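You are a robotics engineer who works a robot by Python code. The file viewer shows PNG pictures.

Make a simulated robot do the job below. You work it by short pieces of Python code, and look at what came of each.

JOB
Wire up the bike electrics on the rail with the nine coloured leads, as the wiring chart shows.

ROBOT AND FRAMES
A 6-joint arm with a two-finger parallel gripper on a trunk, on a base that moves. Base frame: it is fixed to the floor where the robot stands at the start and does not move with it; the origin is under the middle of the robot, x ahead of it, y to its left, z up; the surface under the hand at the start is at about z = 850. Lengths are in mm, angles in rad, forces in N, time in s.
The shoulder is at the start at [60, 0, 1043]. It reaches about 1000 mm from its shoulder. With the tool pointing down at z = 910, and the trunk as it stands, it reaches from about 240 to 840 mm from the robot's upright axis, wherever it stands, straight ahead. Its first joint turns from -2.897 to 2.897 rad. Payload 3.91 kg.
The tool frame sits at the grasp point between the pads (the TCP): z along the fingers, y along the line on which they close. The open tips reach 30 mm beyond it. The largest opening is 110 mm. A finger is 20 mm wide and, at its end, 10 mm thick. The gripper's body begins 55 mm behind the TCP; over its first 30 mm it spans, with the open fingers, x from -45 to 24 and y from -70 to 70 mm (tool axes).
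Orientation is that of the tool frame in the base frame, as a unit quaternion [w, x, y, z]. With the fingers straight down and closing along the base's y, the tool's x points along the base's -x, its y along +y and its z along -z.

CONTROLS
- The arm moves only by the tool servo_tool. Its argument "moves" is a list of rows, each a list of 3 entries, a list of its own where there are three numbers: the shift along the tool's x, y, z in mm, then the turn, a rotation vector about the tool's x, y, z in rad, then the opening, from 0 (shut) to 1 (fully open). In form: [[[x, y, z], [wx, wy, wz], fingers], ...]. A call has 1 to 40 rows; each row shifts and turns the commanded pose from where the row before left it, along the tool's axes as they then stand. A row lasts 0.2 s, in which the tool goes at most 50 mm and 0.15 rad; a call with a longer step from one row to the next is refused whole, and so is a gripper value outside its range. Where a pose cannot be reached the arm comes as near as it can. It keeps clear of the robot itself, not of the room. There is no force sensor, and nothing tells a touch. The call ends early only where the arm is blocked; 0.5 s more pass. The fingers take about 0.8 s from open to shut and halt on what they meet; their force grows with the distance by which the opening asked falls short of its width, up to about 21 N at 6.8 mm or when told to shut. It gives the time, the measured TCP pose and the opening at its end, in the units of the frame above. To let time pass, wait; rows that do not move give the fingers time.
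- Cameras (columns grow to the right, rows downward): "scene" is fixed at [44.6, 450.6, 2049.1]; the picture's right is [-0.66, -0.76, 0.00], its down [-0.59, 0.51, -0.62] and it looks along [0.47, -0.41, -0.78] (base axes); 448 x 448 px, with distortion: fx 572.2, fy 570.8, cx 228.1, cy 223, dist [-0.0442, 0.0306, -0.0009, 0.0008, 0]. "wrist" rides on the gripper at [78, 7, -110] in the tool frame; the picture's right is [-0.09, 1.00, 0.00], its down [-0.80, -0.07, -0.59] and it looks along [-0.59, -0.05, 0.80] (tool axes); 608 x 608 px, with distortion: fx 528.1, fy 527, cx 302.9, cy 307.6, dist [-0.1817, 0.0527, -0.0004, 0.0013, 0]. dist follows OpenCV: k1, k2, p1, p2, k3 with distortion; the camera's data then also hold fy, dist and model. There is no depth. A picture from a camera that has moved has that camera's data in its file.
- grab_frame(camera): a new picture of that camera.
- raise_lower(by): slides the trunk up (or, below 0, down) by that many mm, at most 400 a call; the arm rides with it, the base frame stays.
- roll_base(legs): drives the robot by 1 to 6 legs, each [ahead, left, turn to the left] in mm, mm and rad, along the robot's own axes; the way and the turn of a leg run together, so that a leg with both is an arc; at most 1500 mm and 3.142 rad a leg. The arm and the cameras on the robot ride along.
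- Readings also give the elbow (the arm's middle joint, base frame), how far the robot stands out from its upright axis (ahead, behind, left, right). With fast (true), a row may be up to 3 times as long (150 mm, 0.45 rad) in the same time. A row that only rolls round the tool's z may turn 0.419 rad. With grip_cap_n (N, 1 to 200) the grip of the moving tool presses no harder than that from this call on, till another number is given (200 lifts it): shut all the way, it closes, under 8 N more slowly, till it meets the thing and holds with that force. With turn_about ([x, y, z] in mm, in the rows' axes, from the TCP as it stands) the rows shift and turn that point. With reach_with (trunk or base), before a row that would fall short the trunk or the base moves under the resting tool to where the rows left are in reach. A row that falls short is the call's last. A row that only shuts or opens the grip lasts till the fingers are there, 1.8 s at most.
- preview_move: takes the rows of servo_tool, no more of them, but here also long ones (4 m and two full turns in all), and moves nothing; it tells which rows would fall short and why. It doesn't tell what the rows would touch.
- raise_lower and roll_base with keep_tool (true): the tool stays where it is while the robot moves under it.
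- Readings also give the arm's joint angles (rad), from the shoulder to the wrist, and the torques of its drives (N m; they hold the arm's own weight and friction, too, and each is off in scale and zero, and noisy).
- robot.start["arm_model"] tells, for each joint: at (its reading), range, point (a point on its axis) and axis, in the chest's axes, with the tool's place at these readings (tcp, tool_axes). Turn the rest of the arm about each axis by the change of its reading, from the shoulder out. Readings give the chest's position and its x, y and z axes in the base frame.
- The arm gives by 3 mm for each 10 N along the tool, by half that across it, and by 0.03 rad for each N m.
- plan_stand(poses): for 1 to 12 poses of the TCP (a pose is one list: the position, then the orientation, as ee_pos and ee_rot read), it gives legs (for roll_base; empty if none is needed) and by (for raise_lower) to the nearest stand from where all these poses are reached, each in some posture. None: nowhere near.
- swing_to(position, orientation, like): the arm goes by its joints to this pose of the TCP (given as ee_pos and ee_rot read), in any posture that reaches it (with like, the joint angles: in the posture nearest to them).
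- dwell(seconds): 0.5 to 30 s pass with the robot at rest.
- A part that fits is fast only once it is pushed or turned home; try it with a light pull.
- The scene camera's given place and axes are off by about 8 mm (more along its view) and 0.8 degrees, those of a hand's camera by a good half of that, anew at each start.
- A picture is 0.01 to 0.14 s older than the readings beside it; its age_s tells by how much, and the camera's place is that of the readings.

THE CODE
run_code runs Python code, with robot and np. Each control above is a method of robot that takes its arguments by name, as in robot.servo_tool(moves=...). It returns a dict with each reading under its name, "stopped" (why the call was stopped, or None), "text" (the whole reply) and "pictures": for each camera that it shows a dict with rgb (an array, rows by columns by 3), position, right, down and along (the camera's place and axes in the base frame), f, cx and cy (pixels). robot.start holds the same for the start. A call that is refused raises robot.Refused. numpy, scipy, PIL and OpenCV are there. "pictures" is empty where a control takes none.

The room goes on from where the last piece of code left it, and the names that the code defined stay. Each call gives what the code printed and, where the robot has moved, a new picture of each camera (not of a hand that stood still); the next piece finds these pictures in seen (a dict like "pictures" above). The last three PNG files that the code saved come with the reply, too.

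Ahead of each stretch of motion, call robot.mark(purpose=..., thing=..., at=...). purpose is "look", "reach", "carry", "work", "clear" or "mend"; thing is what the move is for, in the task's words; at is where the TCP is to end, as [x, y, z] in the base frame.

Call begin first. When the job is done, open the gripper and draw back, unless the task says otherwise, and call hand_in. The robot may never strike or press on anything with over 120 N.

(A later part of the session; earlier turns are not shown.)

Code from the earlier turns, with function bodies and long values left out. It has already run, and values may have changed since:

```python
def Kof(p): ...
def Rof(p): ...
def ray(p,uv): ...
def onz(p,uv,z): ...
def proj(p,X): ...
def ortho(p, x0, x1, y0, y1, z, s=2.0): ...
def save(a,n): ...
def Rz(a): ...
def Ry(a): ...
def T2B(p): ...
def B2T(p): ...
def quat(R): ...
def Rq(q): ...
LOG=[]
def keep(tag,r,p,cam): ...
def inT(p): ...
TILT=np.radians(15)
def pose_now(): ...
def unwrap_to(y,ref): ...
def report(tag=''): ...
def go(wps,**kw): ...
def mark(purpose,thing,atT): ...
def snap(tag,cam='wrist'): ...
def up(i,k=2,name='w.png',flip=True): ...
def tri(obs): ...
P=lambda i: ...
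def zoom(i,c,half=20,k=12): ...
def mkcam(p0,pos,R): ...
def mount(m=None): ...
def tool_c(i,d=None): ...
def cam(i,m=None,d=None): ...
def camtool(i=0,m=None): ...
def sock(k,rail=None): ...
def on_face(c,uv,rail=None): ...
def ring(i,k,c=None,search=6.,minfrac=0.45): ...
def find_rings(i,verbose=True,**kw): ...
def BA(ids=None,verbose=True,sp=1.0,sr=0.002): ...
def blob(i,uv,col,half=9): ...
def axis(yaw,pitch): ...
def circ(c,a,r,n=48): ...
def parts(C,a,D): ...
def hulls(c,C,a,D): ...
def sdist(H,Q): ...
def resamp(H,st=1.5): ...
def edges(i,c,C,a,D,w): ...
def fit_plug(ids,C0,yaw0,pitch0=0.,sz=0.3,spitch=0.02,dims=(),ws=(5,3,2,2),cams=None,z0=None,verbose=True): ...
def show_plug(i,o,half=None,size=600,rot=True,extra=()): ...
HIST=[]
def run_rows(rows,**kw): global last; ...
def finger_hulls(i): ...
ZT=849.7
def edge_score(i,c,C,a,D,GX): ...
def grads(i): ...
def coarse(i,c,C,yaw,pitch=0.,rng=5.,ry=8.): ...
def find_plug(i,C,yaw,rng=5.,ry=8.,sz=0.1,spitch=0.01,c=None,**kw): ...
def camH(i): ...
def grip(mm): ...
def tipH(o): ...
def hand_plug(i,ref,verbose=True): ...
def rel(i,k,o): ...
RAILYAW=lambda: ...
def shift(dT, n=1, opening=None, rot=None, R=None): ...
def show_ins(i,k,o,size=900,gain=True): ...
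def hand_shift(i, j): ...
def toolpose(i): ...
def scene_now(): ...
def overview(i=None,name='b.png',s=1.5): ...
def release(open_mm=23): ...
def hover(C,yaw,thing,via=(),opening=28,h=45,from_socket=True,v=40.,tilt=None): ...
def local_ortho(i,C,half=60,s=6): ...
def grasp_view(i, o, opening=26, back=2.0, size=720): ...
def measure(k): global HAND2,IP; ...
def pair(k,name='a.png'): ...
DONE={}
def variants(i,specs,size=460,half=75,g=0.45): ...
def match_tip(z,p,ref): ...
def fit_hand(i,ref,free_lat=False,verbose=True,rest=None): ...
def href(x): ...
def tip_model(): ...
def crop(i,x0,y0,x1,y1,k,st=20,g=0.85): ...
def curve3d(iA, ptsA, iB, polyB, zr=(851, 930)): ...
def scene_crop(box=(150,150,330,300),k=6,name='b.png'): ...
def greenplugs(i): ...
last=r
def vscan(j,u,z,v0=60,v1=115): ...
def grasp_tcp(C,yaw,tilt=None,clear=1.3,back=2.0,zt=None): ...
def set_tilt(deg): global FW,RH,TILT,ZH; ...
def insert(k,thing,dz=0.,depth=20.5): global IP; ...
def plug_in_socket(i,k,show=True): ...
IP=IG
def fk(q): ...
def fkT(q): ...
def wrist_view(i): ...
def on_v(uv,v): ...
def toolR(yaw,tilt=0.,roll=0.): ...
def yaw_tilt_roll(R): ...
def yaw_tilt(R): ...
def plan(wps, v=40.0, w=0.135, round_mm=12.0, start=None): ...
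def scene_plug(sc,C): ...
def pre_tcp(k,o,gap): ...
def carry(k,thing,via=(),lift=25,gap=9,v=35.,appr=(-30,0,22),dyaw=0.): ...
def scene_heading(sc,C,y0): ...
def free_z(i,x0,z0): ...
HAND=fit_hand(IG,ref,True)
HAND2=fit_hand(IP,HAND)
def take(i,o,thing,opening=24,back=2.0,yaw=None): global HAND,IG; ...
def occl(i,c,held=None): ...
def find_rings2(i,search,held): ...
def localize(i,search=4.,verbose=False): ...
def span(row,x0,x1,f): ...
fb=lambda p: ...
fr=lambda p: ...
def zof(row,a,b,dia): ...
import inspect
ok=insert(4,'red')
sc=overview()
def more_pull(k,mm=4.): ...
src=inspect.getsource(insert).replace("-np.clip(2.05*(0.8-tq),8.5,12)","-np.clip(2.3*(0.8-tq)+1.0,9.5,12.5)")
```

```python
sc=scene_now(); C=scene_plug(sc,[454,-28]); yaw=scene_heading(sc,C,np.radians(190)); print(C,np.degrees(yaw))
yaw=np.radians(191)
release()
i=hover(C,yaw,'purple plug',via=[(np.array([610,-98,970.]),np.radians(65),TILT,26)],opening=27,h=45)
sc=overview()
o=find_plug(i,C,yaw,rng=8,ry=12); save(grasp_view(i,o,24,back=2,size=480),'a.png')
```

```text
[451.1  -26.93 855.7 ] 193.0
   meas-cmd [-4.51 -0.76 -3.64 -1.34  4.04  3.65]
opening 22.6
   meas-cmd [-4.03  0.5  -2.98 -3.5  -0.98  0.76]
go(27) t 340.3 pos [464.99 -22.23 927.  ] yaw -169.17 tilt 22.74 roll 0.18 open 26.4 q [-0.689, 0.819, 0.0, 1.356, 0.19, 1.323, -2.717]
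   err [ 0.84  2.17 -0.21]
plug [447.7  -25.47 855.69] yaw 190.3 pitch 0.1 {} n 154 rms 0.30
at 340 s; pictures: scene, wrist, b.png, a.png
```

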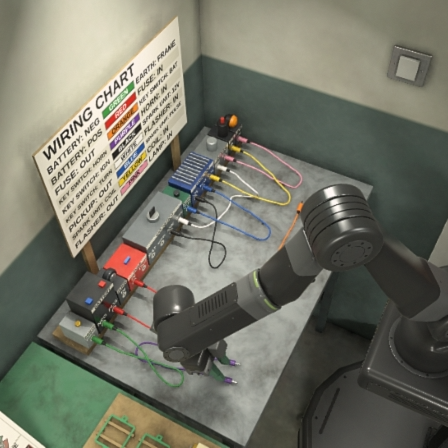

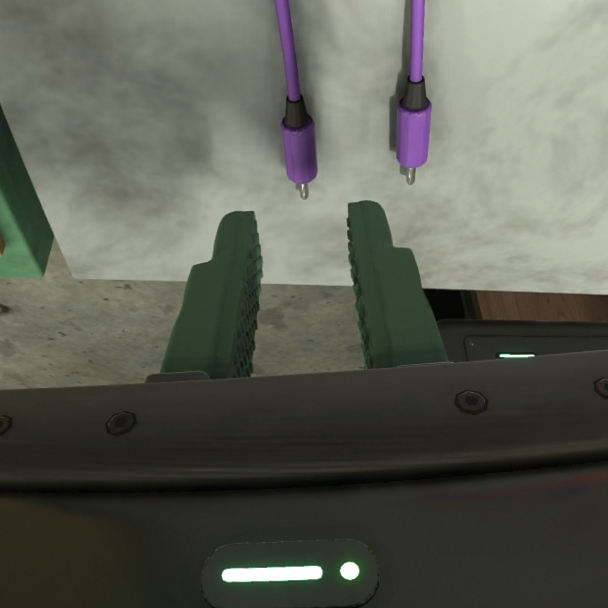

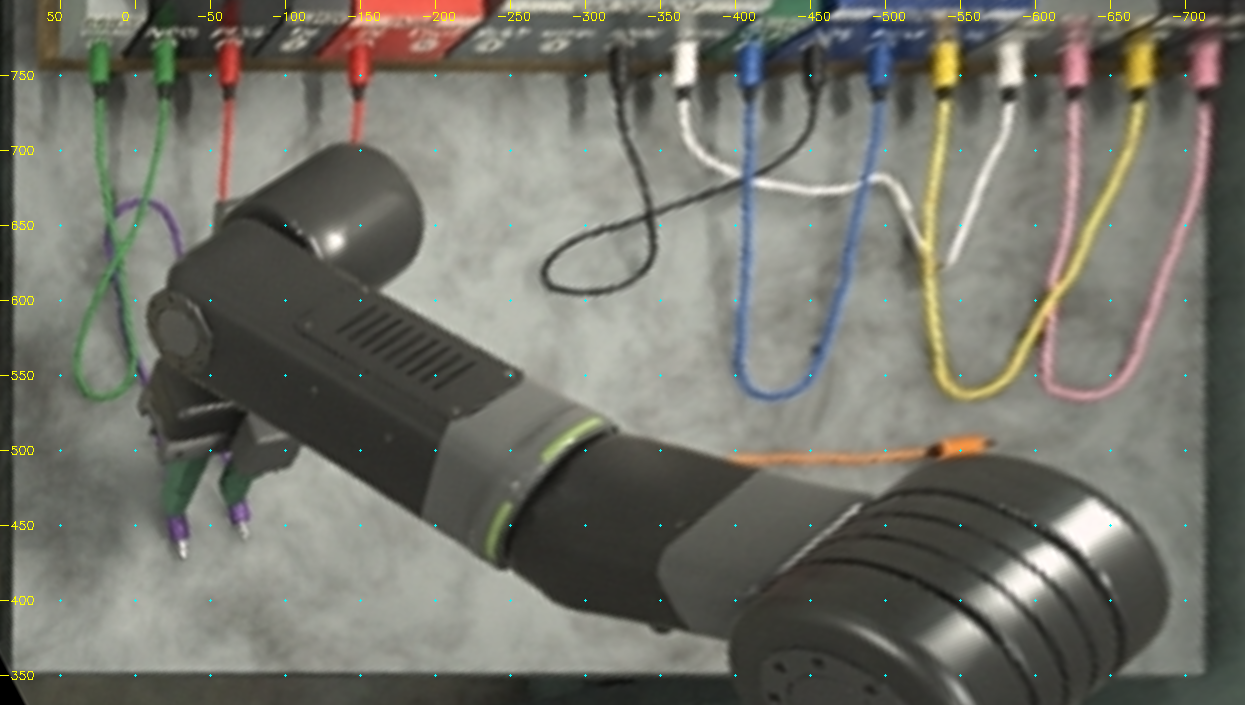

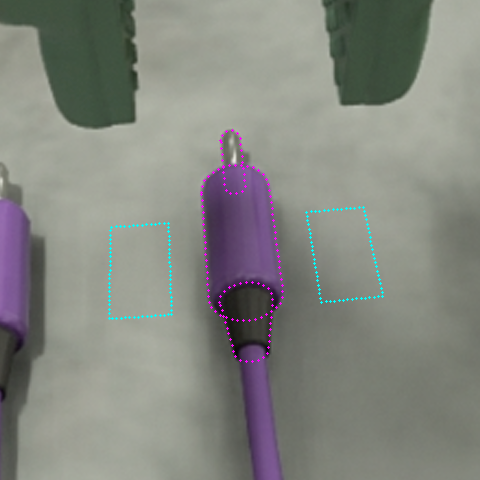

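```python
if take(i,o,'purple plug',24,back=1.5):
    e,aT=carry(7,'purple plug',via=[([462,-50,970],168),([490,-80,1035],122),([555,-130,1055],72),([630,-205,1015],26)],appr=(-20,5,36),dyaw=3,v=33); pair(7)
sc=overview()
```

```text
meas-cmd [-4.62  0.19 -3.56 -0.8   0.96  0.52]
go(4) t 341.4 pos [460.06 -23.31 880.6 ] yaw -169.72 tilt 23.08 roll -0.18 open 23.6 q [-0.689, 0.894, 0.0, 1.379, 0.208, 1.23, -2.735]
   err [-0.23 -0.13 -0.79]
   meas-cmd [-3.73 -0.27 -2.96 -4.47  3.68  1.72]
opening 10.9
in hand [ 12.92  -0.11 -25.97] yaw -0.0 pitch -0.7 tip [ 39.37  -0.13 -26.31] n 60 rms 0.37
dz -1.3098719856744196
   meas-cmd [-5.4  -2.25 -3.36 -2.56 -2.82  2.1 ]
go(28) t 348.4 pos [ 697.25 -259.82  918.5 ] yaw -0.22 tilt 23.37 roll 0.11 open 10.8 q [-0.202, 0.822, 0.0, 1.466, -0.183, 0.457, 0.358]
   err [-2.21 -2.56 -0.56]
loc 186 rings [(5, 72), (6, 56), (7, 35), (9, 33), (10, 24)] d [-0.98  0.44 -0.41] rms 0.19
boot shift [-1.16 -1.    0.37]
in hand [ 12.05  -0.11 -25.97] yaw 0.2 pitch 0.2 tip [ 38.5   -0.01 -25.86] n 72 rms 0.39
socket - tip (u,v,z) [13.14  2.06  0.31] pin yaw 0.01 pitch 0.65
at 351 s; pictures: scene, wrist, a.png, b.png
```

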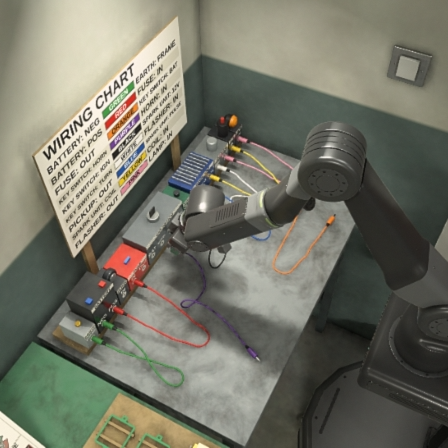

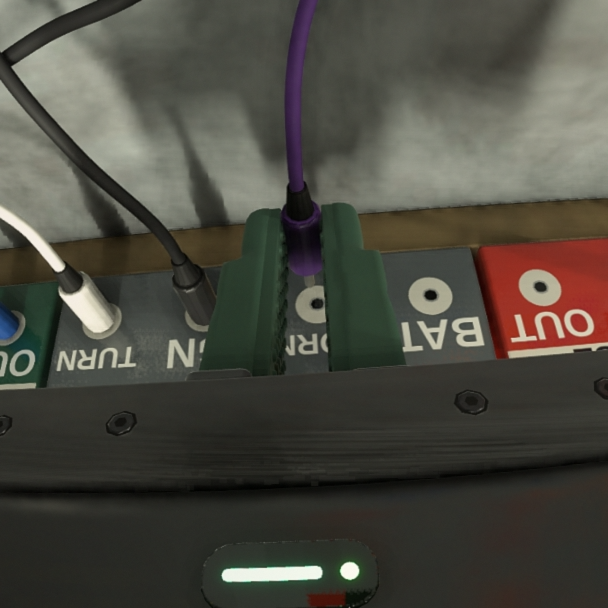

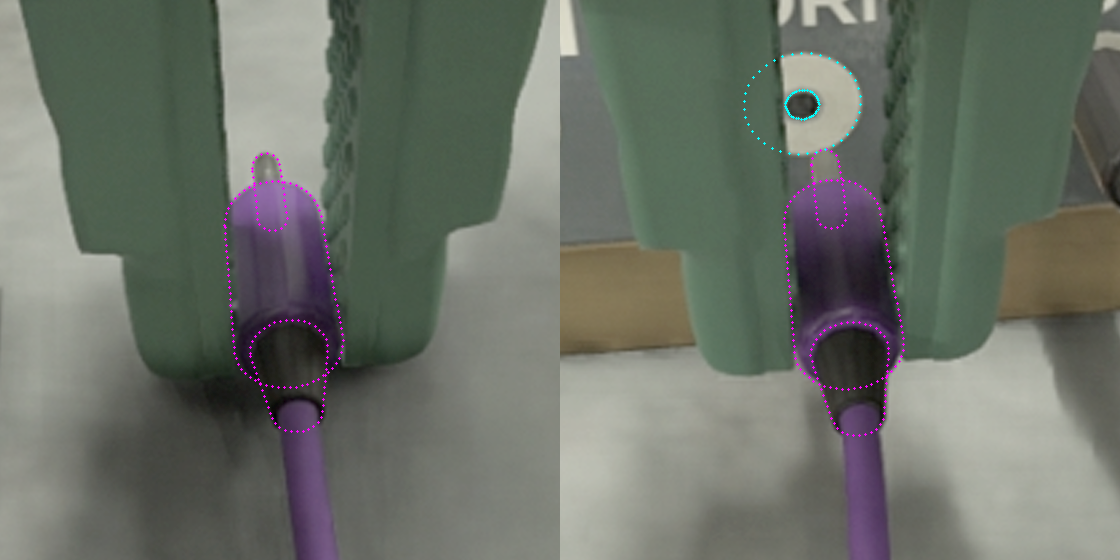

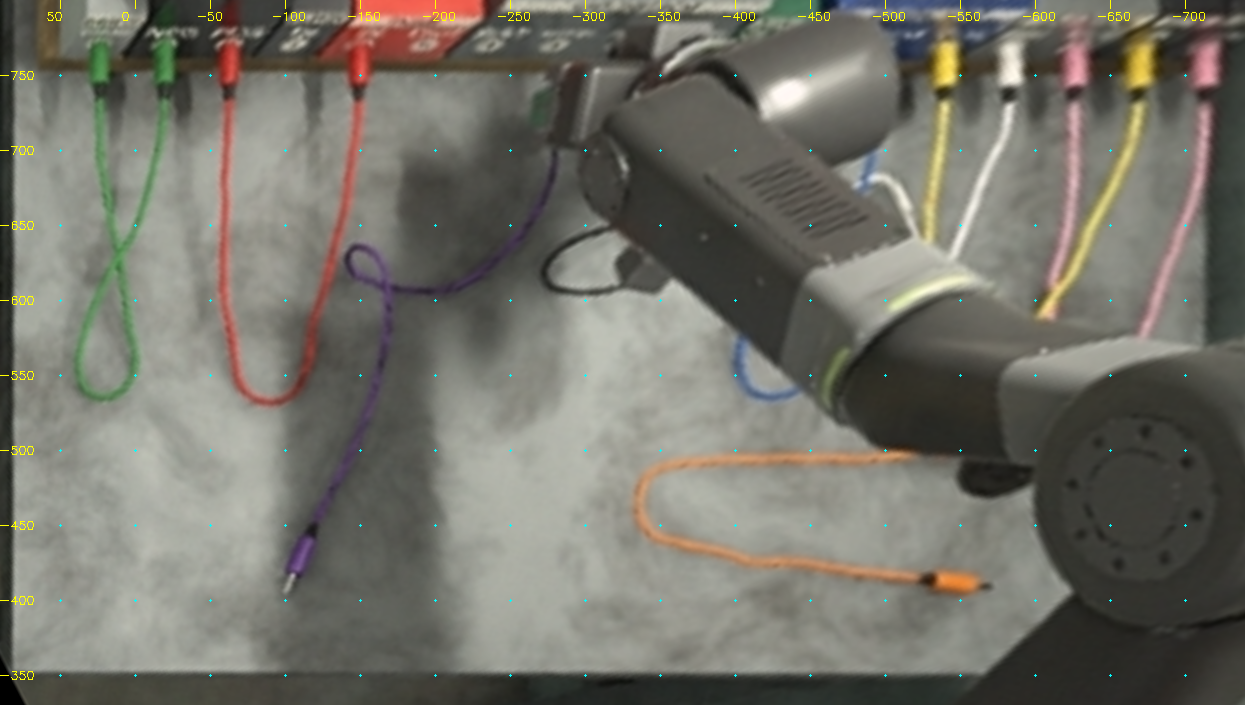

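```python
ok=insert(7,'purple'); print(ok)
sc=overview(); save(crop(sc,150,240,280,380,7),'a.png')
```

```text
socket - tip (u,v,z) [13.14  2.06  0.31] pin yaw 0.01 pitch 0.65
   meas-cmd [-4.41 -2.52 -2.28 -3.3  -2.66 -4.08]
loc 188 rings [(5, 72), (6, 69), (7, 16), (8, 11), (9, 30), (10, 11)] d [-0.59  0.55 -0.31] rms 0.16
socket - tip (u,v,z) [ 1.94  0.22 -0.52] pin yaw -0.33 pitch 0.56
   meas-cmd [-13.29  -0.83  -1.18  -3.36  11.72  -0.43]
loc 189 rings [(5, 72), (6, 72), (8, 28), (9, 22)] d [-0.67 -0.39 -0.94] rms 0.18
socket - tip (u,v,z) [-12.3   -0.06  -0.49] pin yaw -0.34 pitch -0.30
PRESSED depth 12.16 slip -0.14 (0.88) wrist torque -3.58
NOT HOME
False
at 355 s; pictures: scene, wrist, b.png, a.png
```

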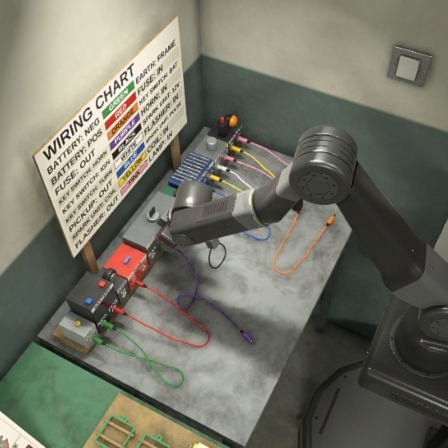

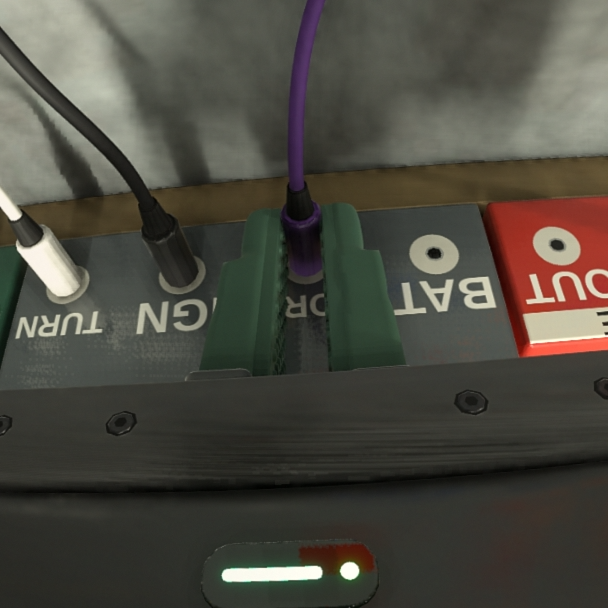

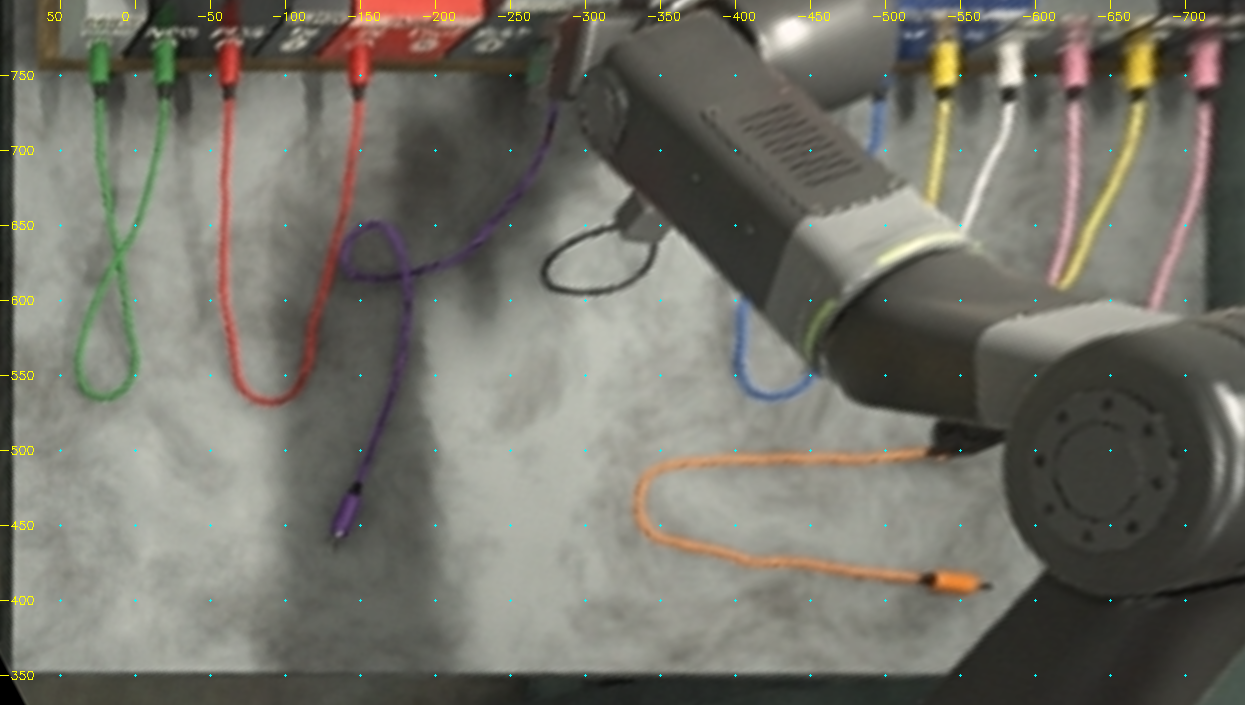

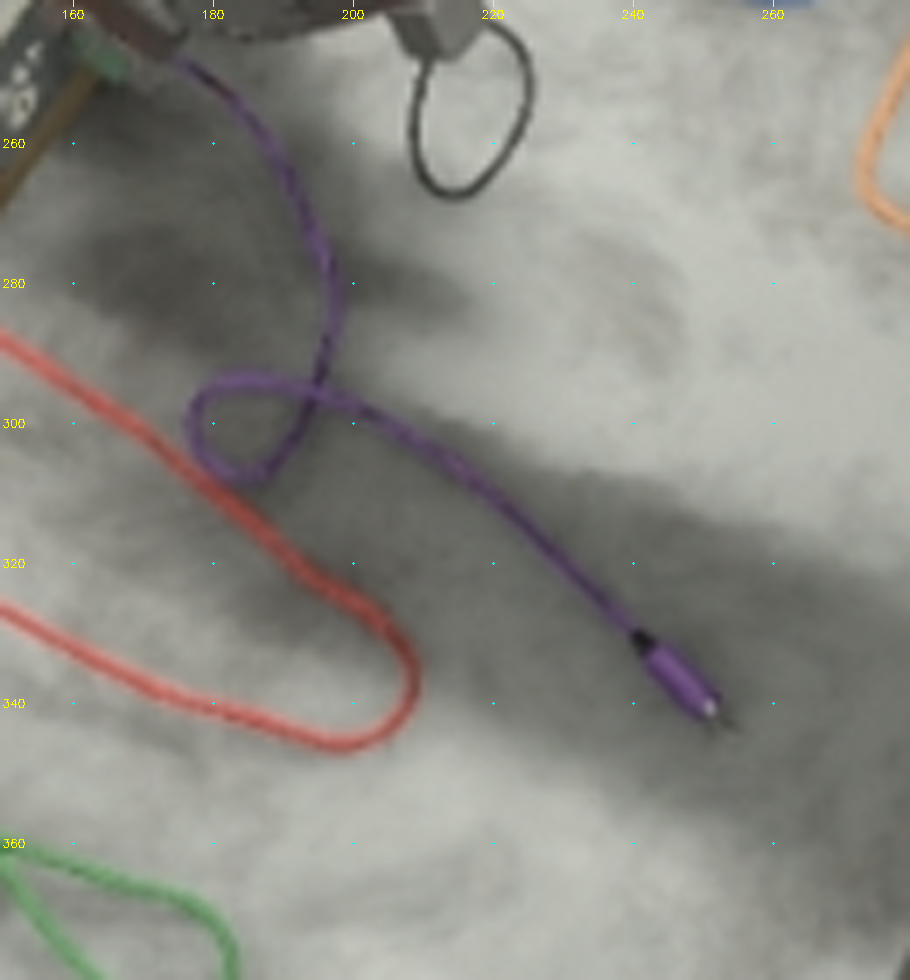

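```python
j=snap('home7'); localize(j)
ims=[ (255*(crop(x,270,190,345,310,7)/255.)**0.6).astype('u1') for x in (178,168,j)]
save(np.hstack(ims),'a.png')
H3=fit_hand(j,HAND2); print(rel(j,7,H3)); print(rel(j,7,HAND))
```

```text
loc 191 rings [(5, 72), (6, 72), (8, 28), (9, 28)] d [-0.63 -0.4  -0.93] rms 0.18
in hand [ 16.09  -0.12 -25.96] yaw 0.2 pitch 3.9 tip [ 42.48  -0.02 -24.17] n 61 rms 0.80
socket - tip (u,v,z) [-16.33  -0.01  -2.13] pin yaw -0.34 pitch 3.33
(array([-16.33,  -0.01,  -2.13]), array([ 1.  , -0.01,  0.06]))
socket - tip (u,v,z) [-13.2    0.06  -0.02] pin yaw -0.56 pitch -1.28
(array([-13.2 ,   0.06,  -0.02]), array([ 1.  , -0.01, -0.02]))
at 355 s; pictures: a.png
```

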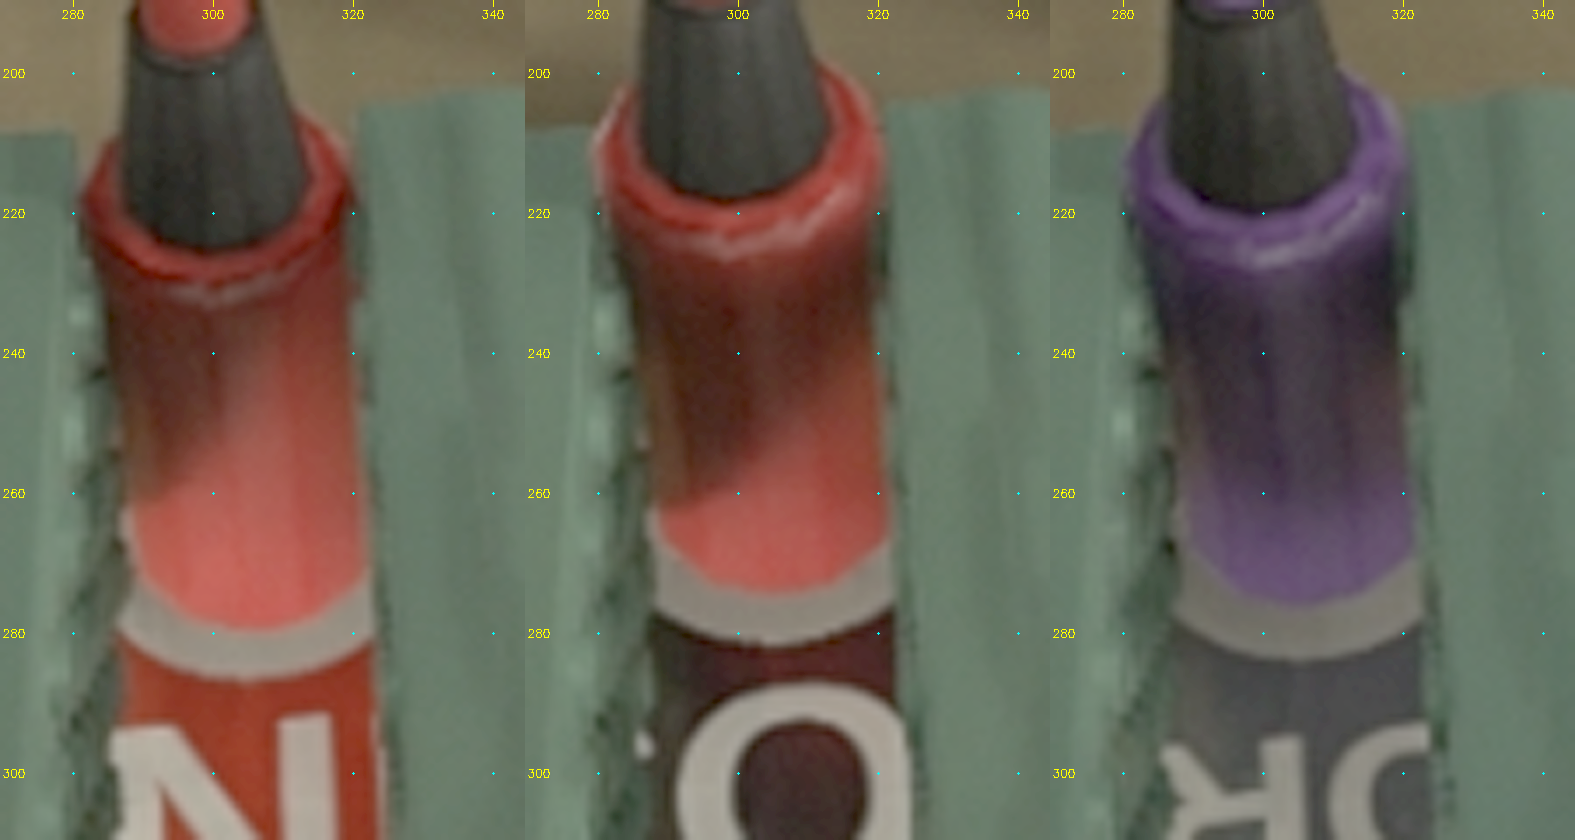

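```python
DONE[7]=dict(thing='purple',d1=12.16,d2=None)
ok=more_pull(7,12.); print(ok)
sc=overview(); C=scene_plug(sc,[457,-140]); yaw=scene_heading(sc,C,np.radians(158)); print(C,np.degrees(yaw))
```

```text
meas-cmd [ -2.07  -1.7   -2.94  -1.76 -13.35  -1.39]
loc 192 rings [(5, 72), (6, 72), (8, 30), (9, 33)] d [-0.51  0.16 -0.1 ] rms 0.19
socket - tip (u,v,z) [-12.11  -0.07  -0.64] pin yaw -0.32 pitch 1.16
PULLED depth 11.96 slip -0.15 wrist torque 1.28
True
[ 455.19 -140.06  855.7 ] 155.0
at 356 s; pictures: scene, wrist, b.png
```

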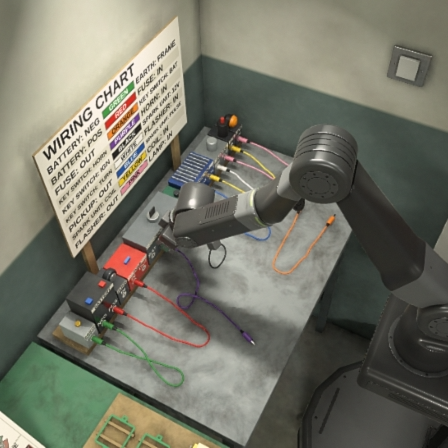

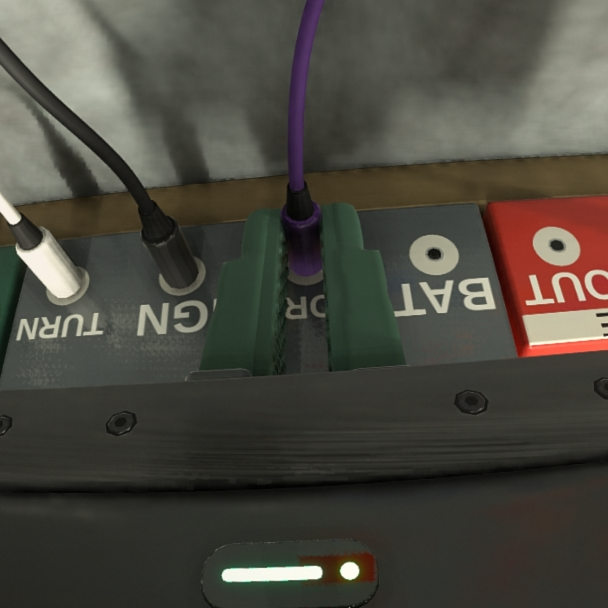

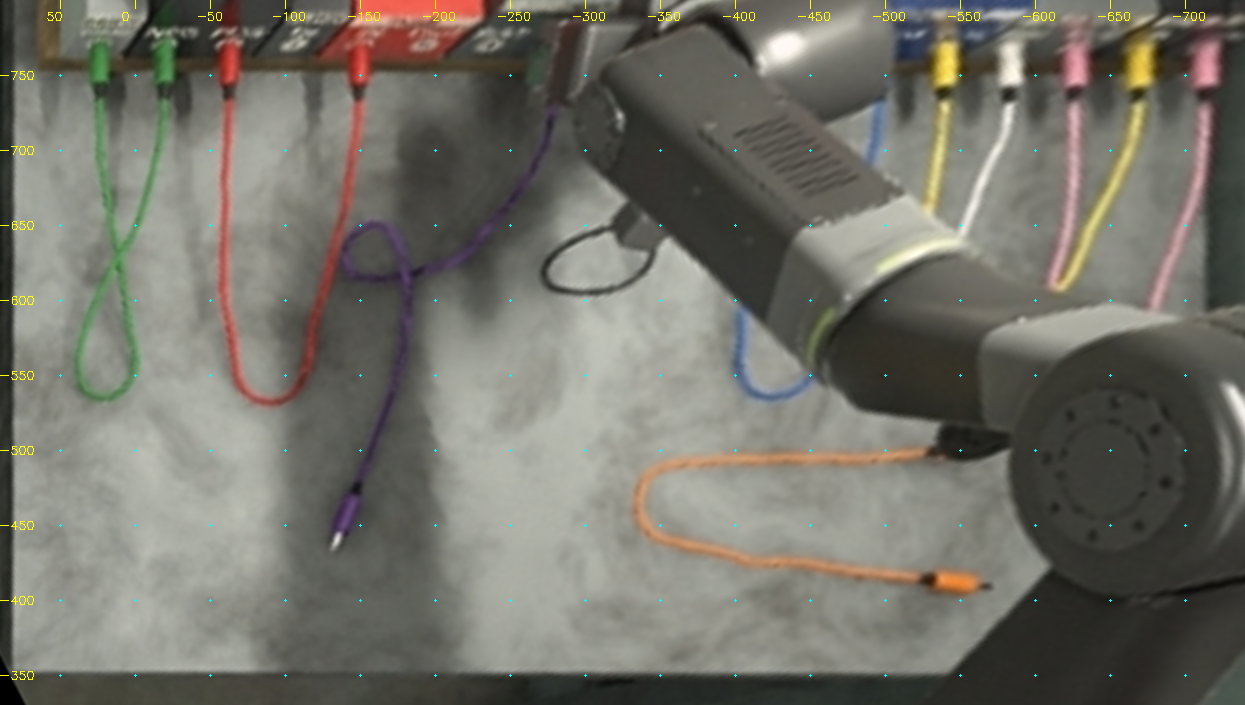

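```python
yaw=np.radians(156)
release()
i=hover(C,yaw,'second purple plug',via=[(np.array([605,-215,972.]),np.radians(58),TILT,26)],opening=27,h=45)
sc=overview()
o=find_plug(i,C,yaw,rng=8,ry=12); save(grasp_view(i,o,24,back=1.5,size=480),'a.png')
```

```text
meas-cmd [-6.16 -0.64 -3.84 -2.16 -2.89  0.17]
opening 22.4
   meas-cmd [-7.96 -0.33 -2.81 -8.41 -1.09 -4.43]
go(22) t 361.5 pos [ 465.58 -145.14  929.2 ] yaw 155.74 tilt 22.95 roll 0.37 open 26.7 q [-0.401, 0.702, 0.0, 1.569, 0.314, 1.173, -2.48]
   err [-1.75  0.33  1.99]
plug [ 449.87 -138.74  855.68] yaw 158.4 pitch -0.1 {} n 148 rms 0.38
at 361 s; pictures: scene, wrist, b.png, a.png
```

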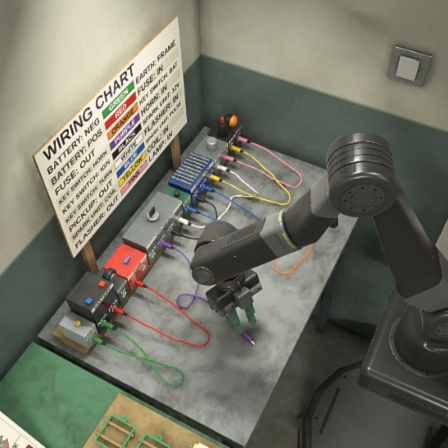

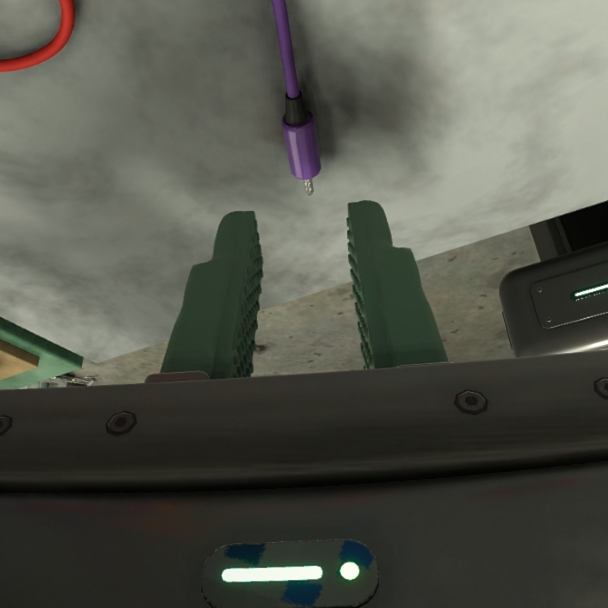

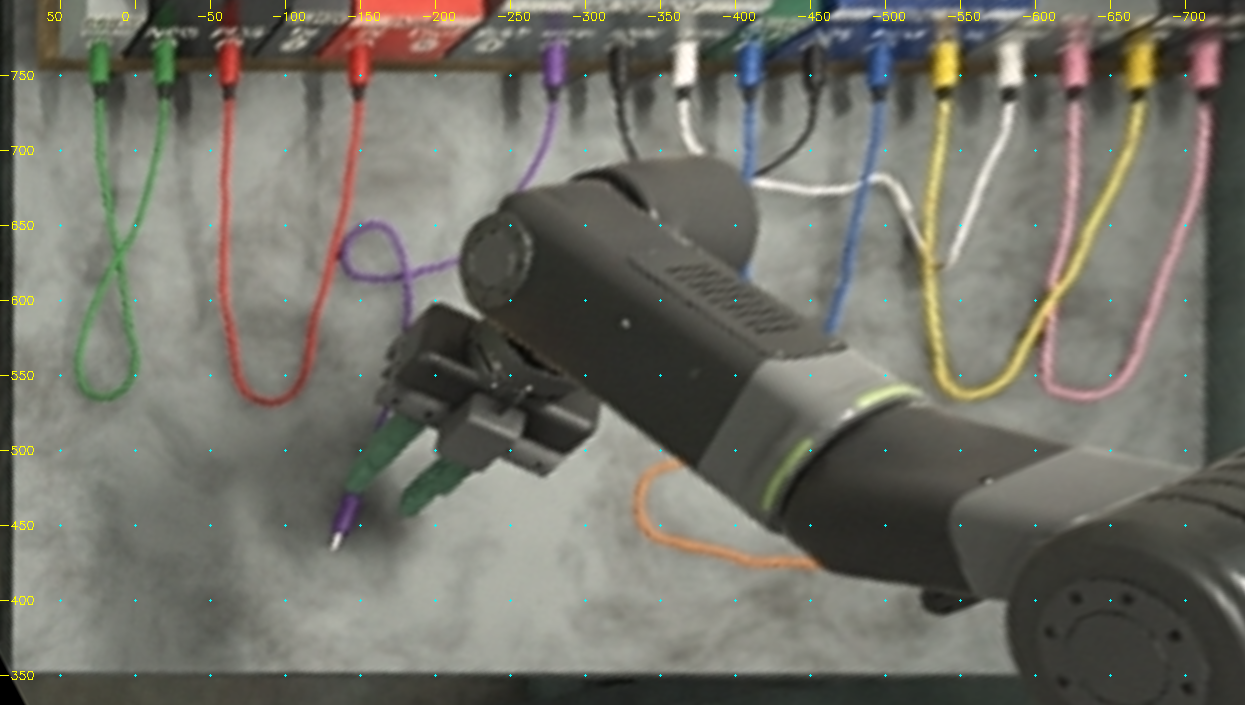

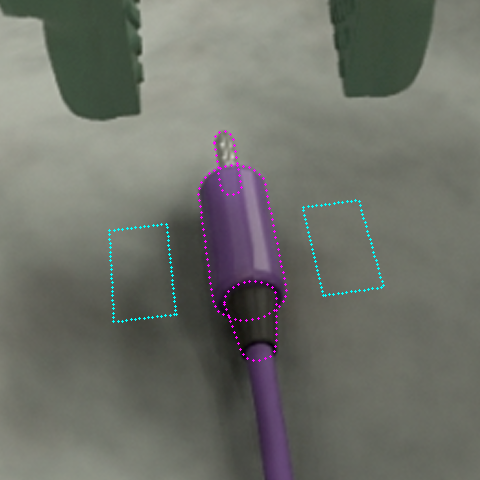

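```python
if take(i,o,'second purple plug',24,back=2.0):
    e,aT=carry(3,'purple plug',via=[([470,-112,962],130),([528,-72,1012],84),([615,-68,1005],34)],appr=(-18,1,36),dyaw=2,v=33); pair(3)
sc=overview()
```

```text
meas-cmd [-5.37  0.71 -2.   -4.92 -2.73 -1.35]
go(4) t 363.1 pos [ 463.98 -142.37  882.2 ] yaw 158.54 tilt 22.96 roll -0.20 open 37.9 q [-0.408, 0.791, 0.0, 1.592, 0.326, 1.068, -2.56]
   err [1.75 1.26 0.86]
   meas-cmd [-5.27  0.13 -2.2  -5.66 -0.34  1.02]
opening 10.7
in hand [ 14.33  -0.19 -26.88] yaw -0.5 pitch -0.1 tip [ 40.78  -0.41 -26.95] n 51 rms 0.36
dz -0.10987198567443102
   meas-cmd [-6.07 -0.88 -2.92 -0.67 -5.43 -2.  ]
go(24) t 369.0 pos [698.01 -90.75 919.2 ] yaw -0.41 tilt 23.29 roll 0.29 open 10.7 q [-0.483, 0.894, 0.0, 1.34, -0.349, 0.569, 0.759]
   err [-0.74 -1.47 -0.5 ]
loc 197 rings [(1, 32), (2, 20), (3, 31), (5, 72), (6, 35)] d [ 0.26 -0.05 -0.71] rms 0.19
boot shift [-0.11 -1.    0.22]
in hand [ 14.15  -0.18 -26.88] yaw -0.1 pitch -0.3 tip [ 40.6   -0.24 -27.01] n 71 rms 0.53
socket - tip (u,v,z) [9.09 1.56 1.04] pin yaw -0.45 pitch 0.02
at 369 s; pictures: scene, wrist, a.png, b.png
```

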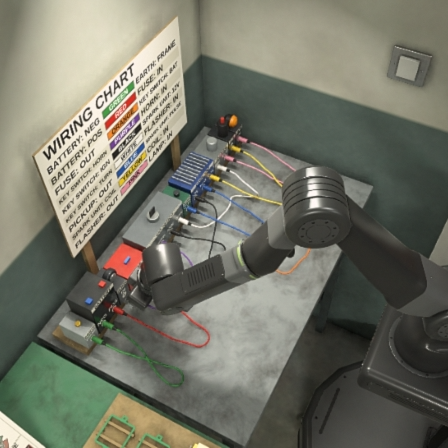

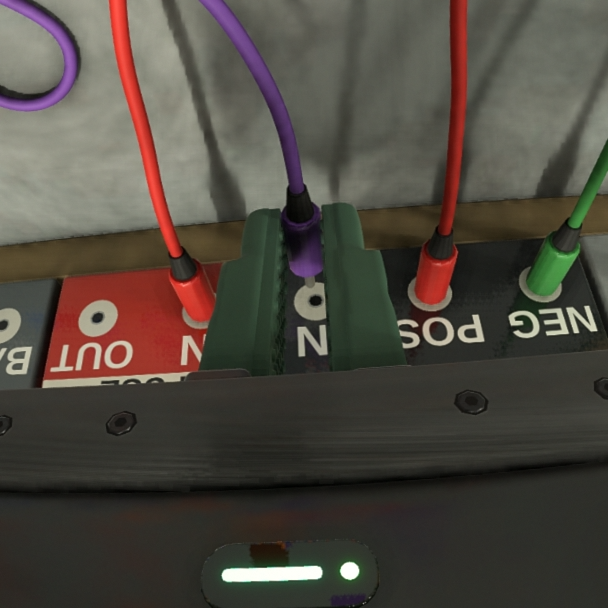

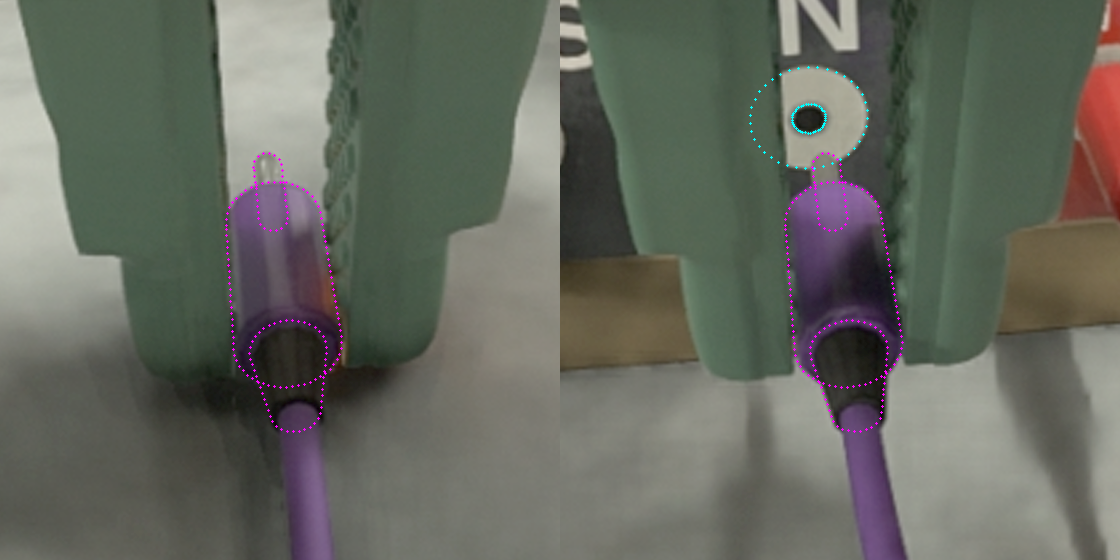

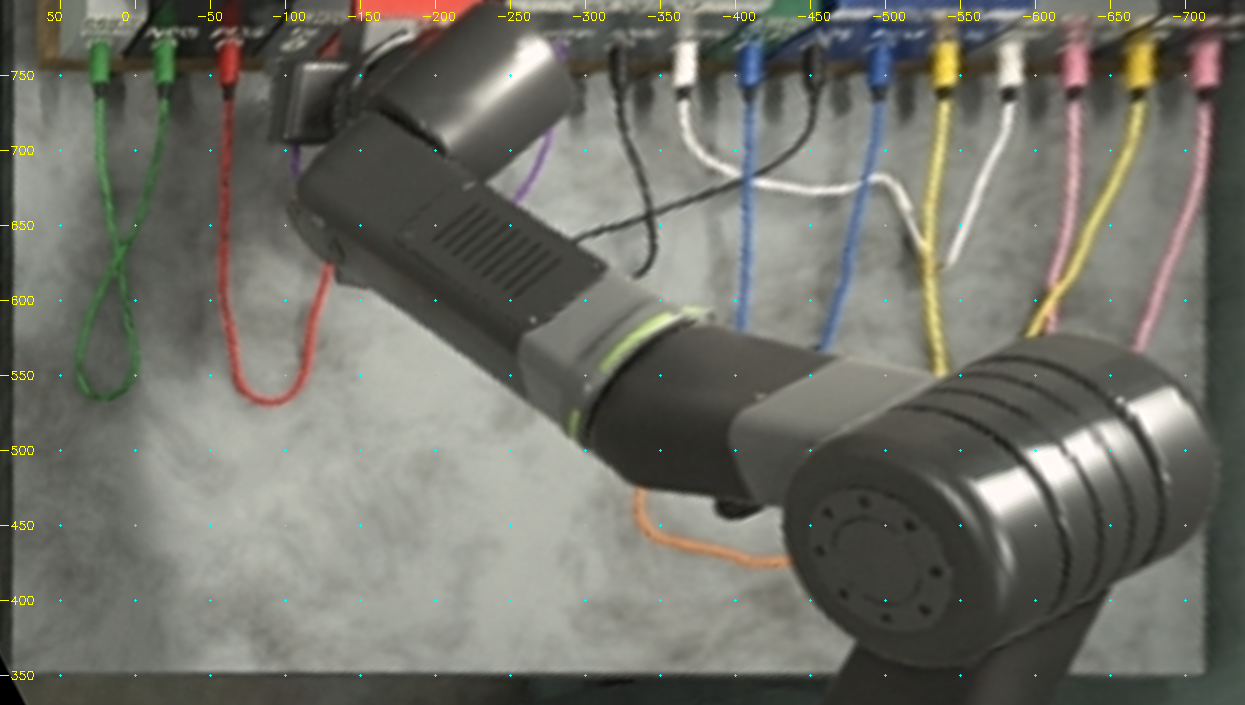

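```python
ok=insert(3,'purple'); print(ok)
save(np.hstack([(255*(crop(x,270,190,345,310,6)/255.)**0.6).astype('u1') for x in (178,len(LOG)-1)]),'a.png')
```

```text
socket - tip (u,v,z) [9.09 1.56 1.04] pin yaw -0.45 pitch 0.02
   meas-cmd [-4.19  1.35 -2.72 -1.06 -5.36 -0.07]
loc 199 rings [(1, 37), (2, 22), (3, 16), (4, 13), (5, 72), (6, 13)] d [-1.16 -1.75 -0.51] rms 0.19
socket - tip (u,v,z) [ 3.   -0.29  0.08] pin yaw -0.43 pitch -0.03
   meas-cmd [-11.    -0.15  -2.17  -2.19   9.63  -1.01]
loc 200 rings [(1, 33), (2, 37), (4, 30), (5, 72)] d [-0.22 -0.47 -1.18] rms 0.17
socket - tip (u,v,z) [-14.37   0.18   0.61] pin yaw -0.45 pitch -0.85
PRESSED depth 14.33 slip -0.04 (0.86) wrist torque -2.73
   meas-cmd [-1.95 -0.18 -2.57  0.5  -7.65  0.24]
loc 201 rings [(1, 34), (2, 29), (4, 28), (5, 72)] d [-0.7  -0.58 -0.83] rms 0.19
socket - tip (u,v,z) [-14.35   0.16   0.45] pin yaw -0.37 pitch 0.15
PULLED depth 14.32 slip -0.03 wrist torque 0.57
True
at 372 s; pictures: scene, wrist, a.png
```

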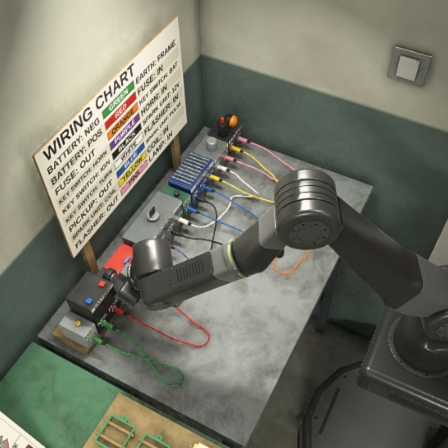

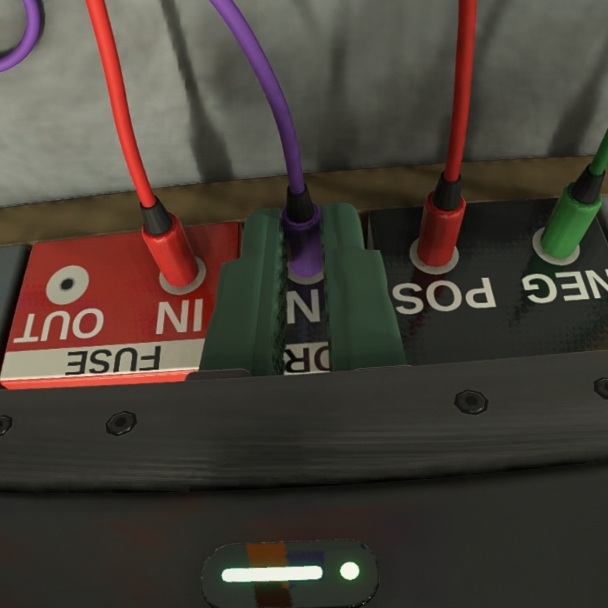

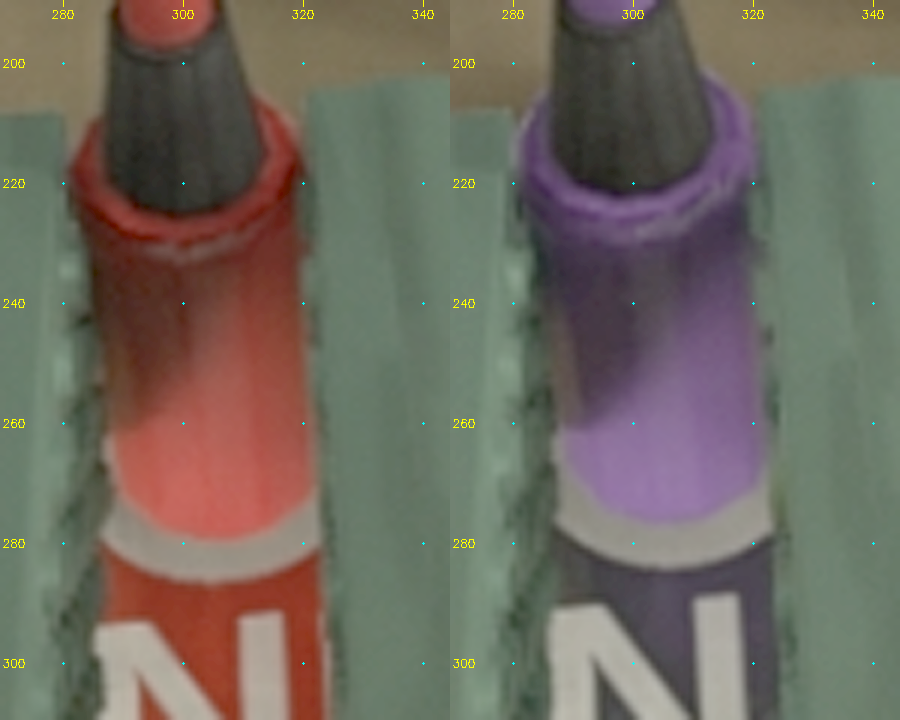

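```python
C=scene_plug(144 if False else 152 if False else [k for k in range(len(LOG)) if LOG[k].get('cam')=='scene'][-1],[501,-551]) if False else np.array([499,-551,ZT+6.])
yaw=np.radians(-82)
release()
i=hover(C,yaw,'orange plug',via=[(np.array([640,-190,975.]),np.radians(-22),TILT,26),(np.array([530,-460,962.]),np.radians(-68),TILT,27)],opening=27,h=45)
sc=overview(); C=onz(cam(i),blob(i,proj(cam(i),C),None,30),ZT+6); print(C)
o=find_plug(i,C,yaw,rng=6,ry=12); save(grasp_view(i,o,24,back=2,size=480),'a.png')
```

```text
meas-cmd [-4.46 -0.27 -1.67 -4.59  1.29  3.24]
opening 22.8
   meas-cmd [-5.86 -0.71 -2.84  0.67 -1.83  2.87]
go(15) t 377.2 pos [ 494.29 -537.57  923.7 ] yaw -82.02 tilt 22.73 roll 0.22 open 25.7 q [0.257, 0.66, 0.0, 1.874, -0.724, 0.565, 1.791]
   err [-2.86  0.26 -3.51]
[ 495.14 -550.65  855.7 ]
plug [ 495.07 -548.63  855.69] yaw -82.9 pitch -0.2 {} n 151 rms 0.31
at 377 s; pictures: scene, wrist, b.png, a.png
```

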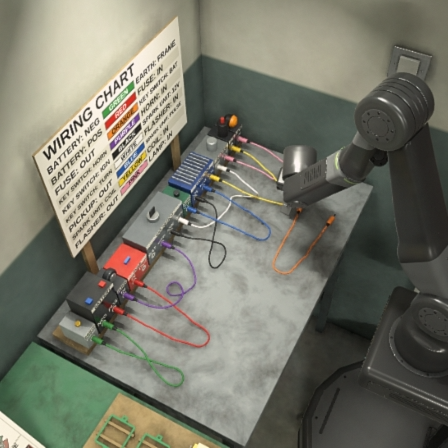

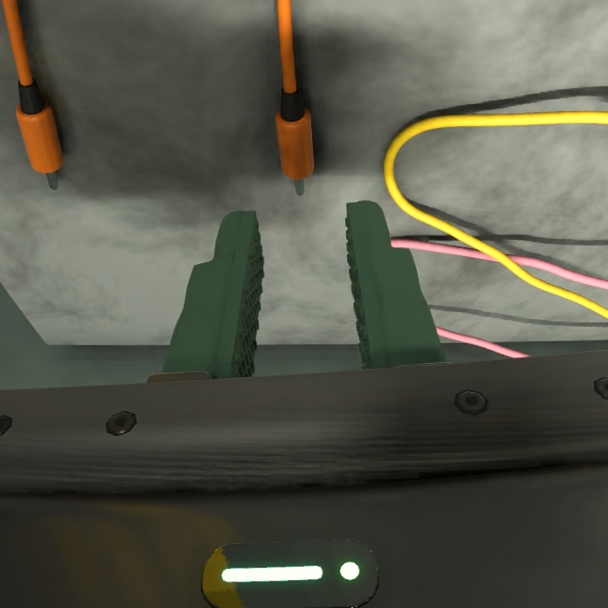

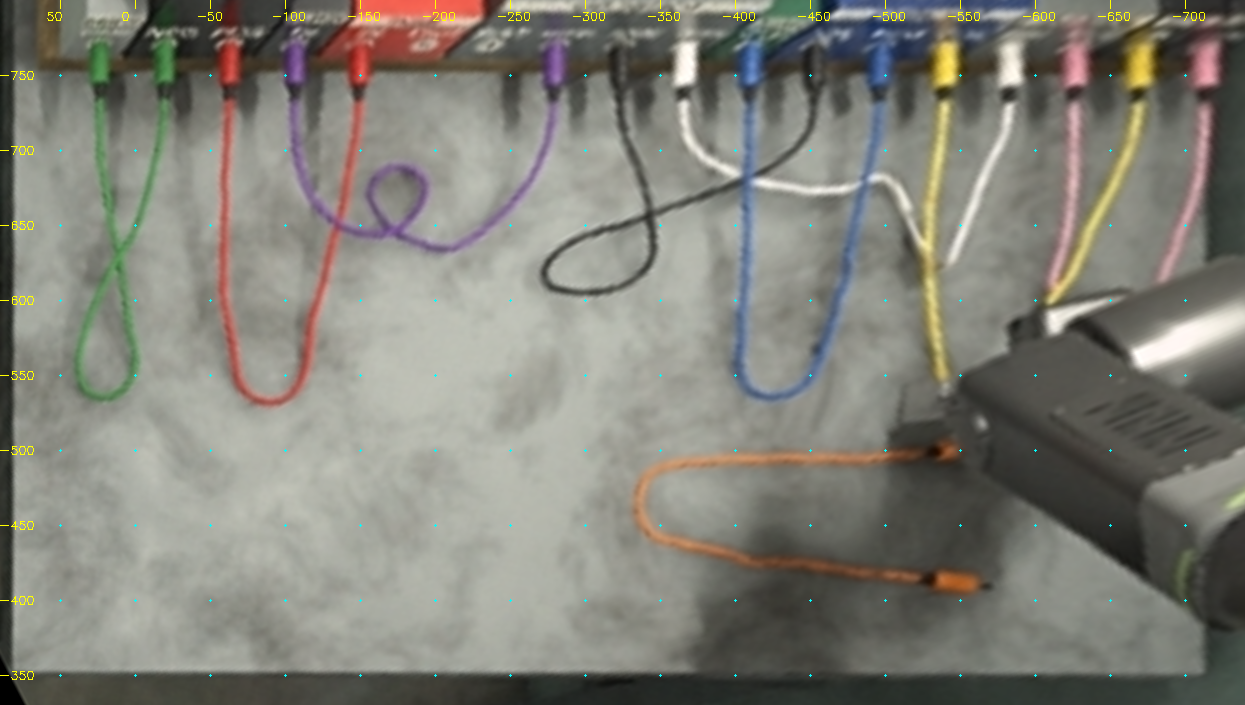

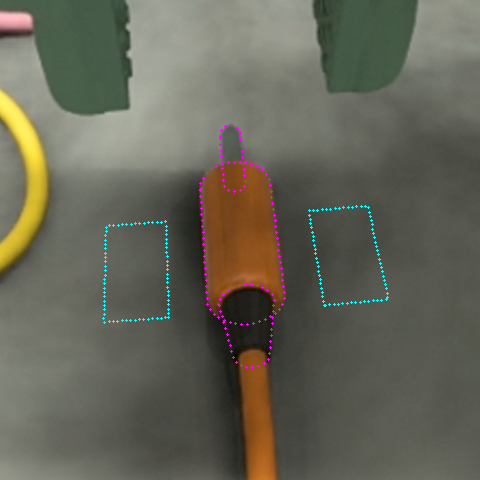

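```python
if take(i,o,'orange plug',24,back=2.0):
    e,aT=carry(5,'orange plug',via=[([525,-490,962],-66),([580,-365,995],-40),([645,-235,985],-12)],appr=(-16,-6,34),dyaw=-2,v=36); pair(5)
sc=overview()
```

```text
meas-cmd [-6.96 -0.11 -1.79 -1.61 -2.54 -1.93]
go(4) t 378.6 pos [ 491.93 -534.83  882.4 ] yaw -83.22 tilt 23.13 roll 0.02 open 23.8 q [0.267, 0.752, 0.0, 1.909, -0.888, 0.485, 1.99]
   err [-1.51  0.61  1.07]
   meas-cmd [-4.97 -0.24 -1.99  3.28  0.75 -4.23]
opening 10.0
in hand [ 14.25  -0.2  -27.01] yaw 0.3 pitch 0.3 tip [ 40.7   -0.06 -26.9 ] n 57 rms 0.41
dz 0.09012801432555761
   meas-cmd [-4.34  0.21 -1.1  -1.46 -2.9   1.21]
go(15) t 383.8 pos [ 697.56 -172.04  919.5 ] yaw 0.07 tilt 23.21 roll -0.27 open 10.1 q [-0.354, 0.846, 0.0, 1.428, -0.298, 0.504, 0.592]
   err [-0.92  1.44 -0.15]
loc 205 rings [(3, 25), (5, 21), (6, 29), (7, 22), (8, 22)] d [-0.71 -1.19 -0.51] rms 0.22
boot shift [-0.62  0.    0.46]
in hand [ 13.59  -0.19 -27.01] yaw 0.2 pitch 1.0 tip [ 40.04  -0.09 -26.53] n 72 rms 0.35
socket - tip (u,v,z) [11.11  0.01  0.37] pin yaw 0.24 pitch 1.23
at 384 s; pictures: scene, wrist, a.png, b.png
```

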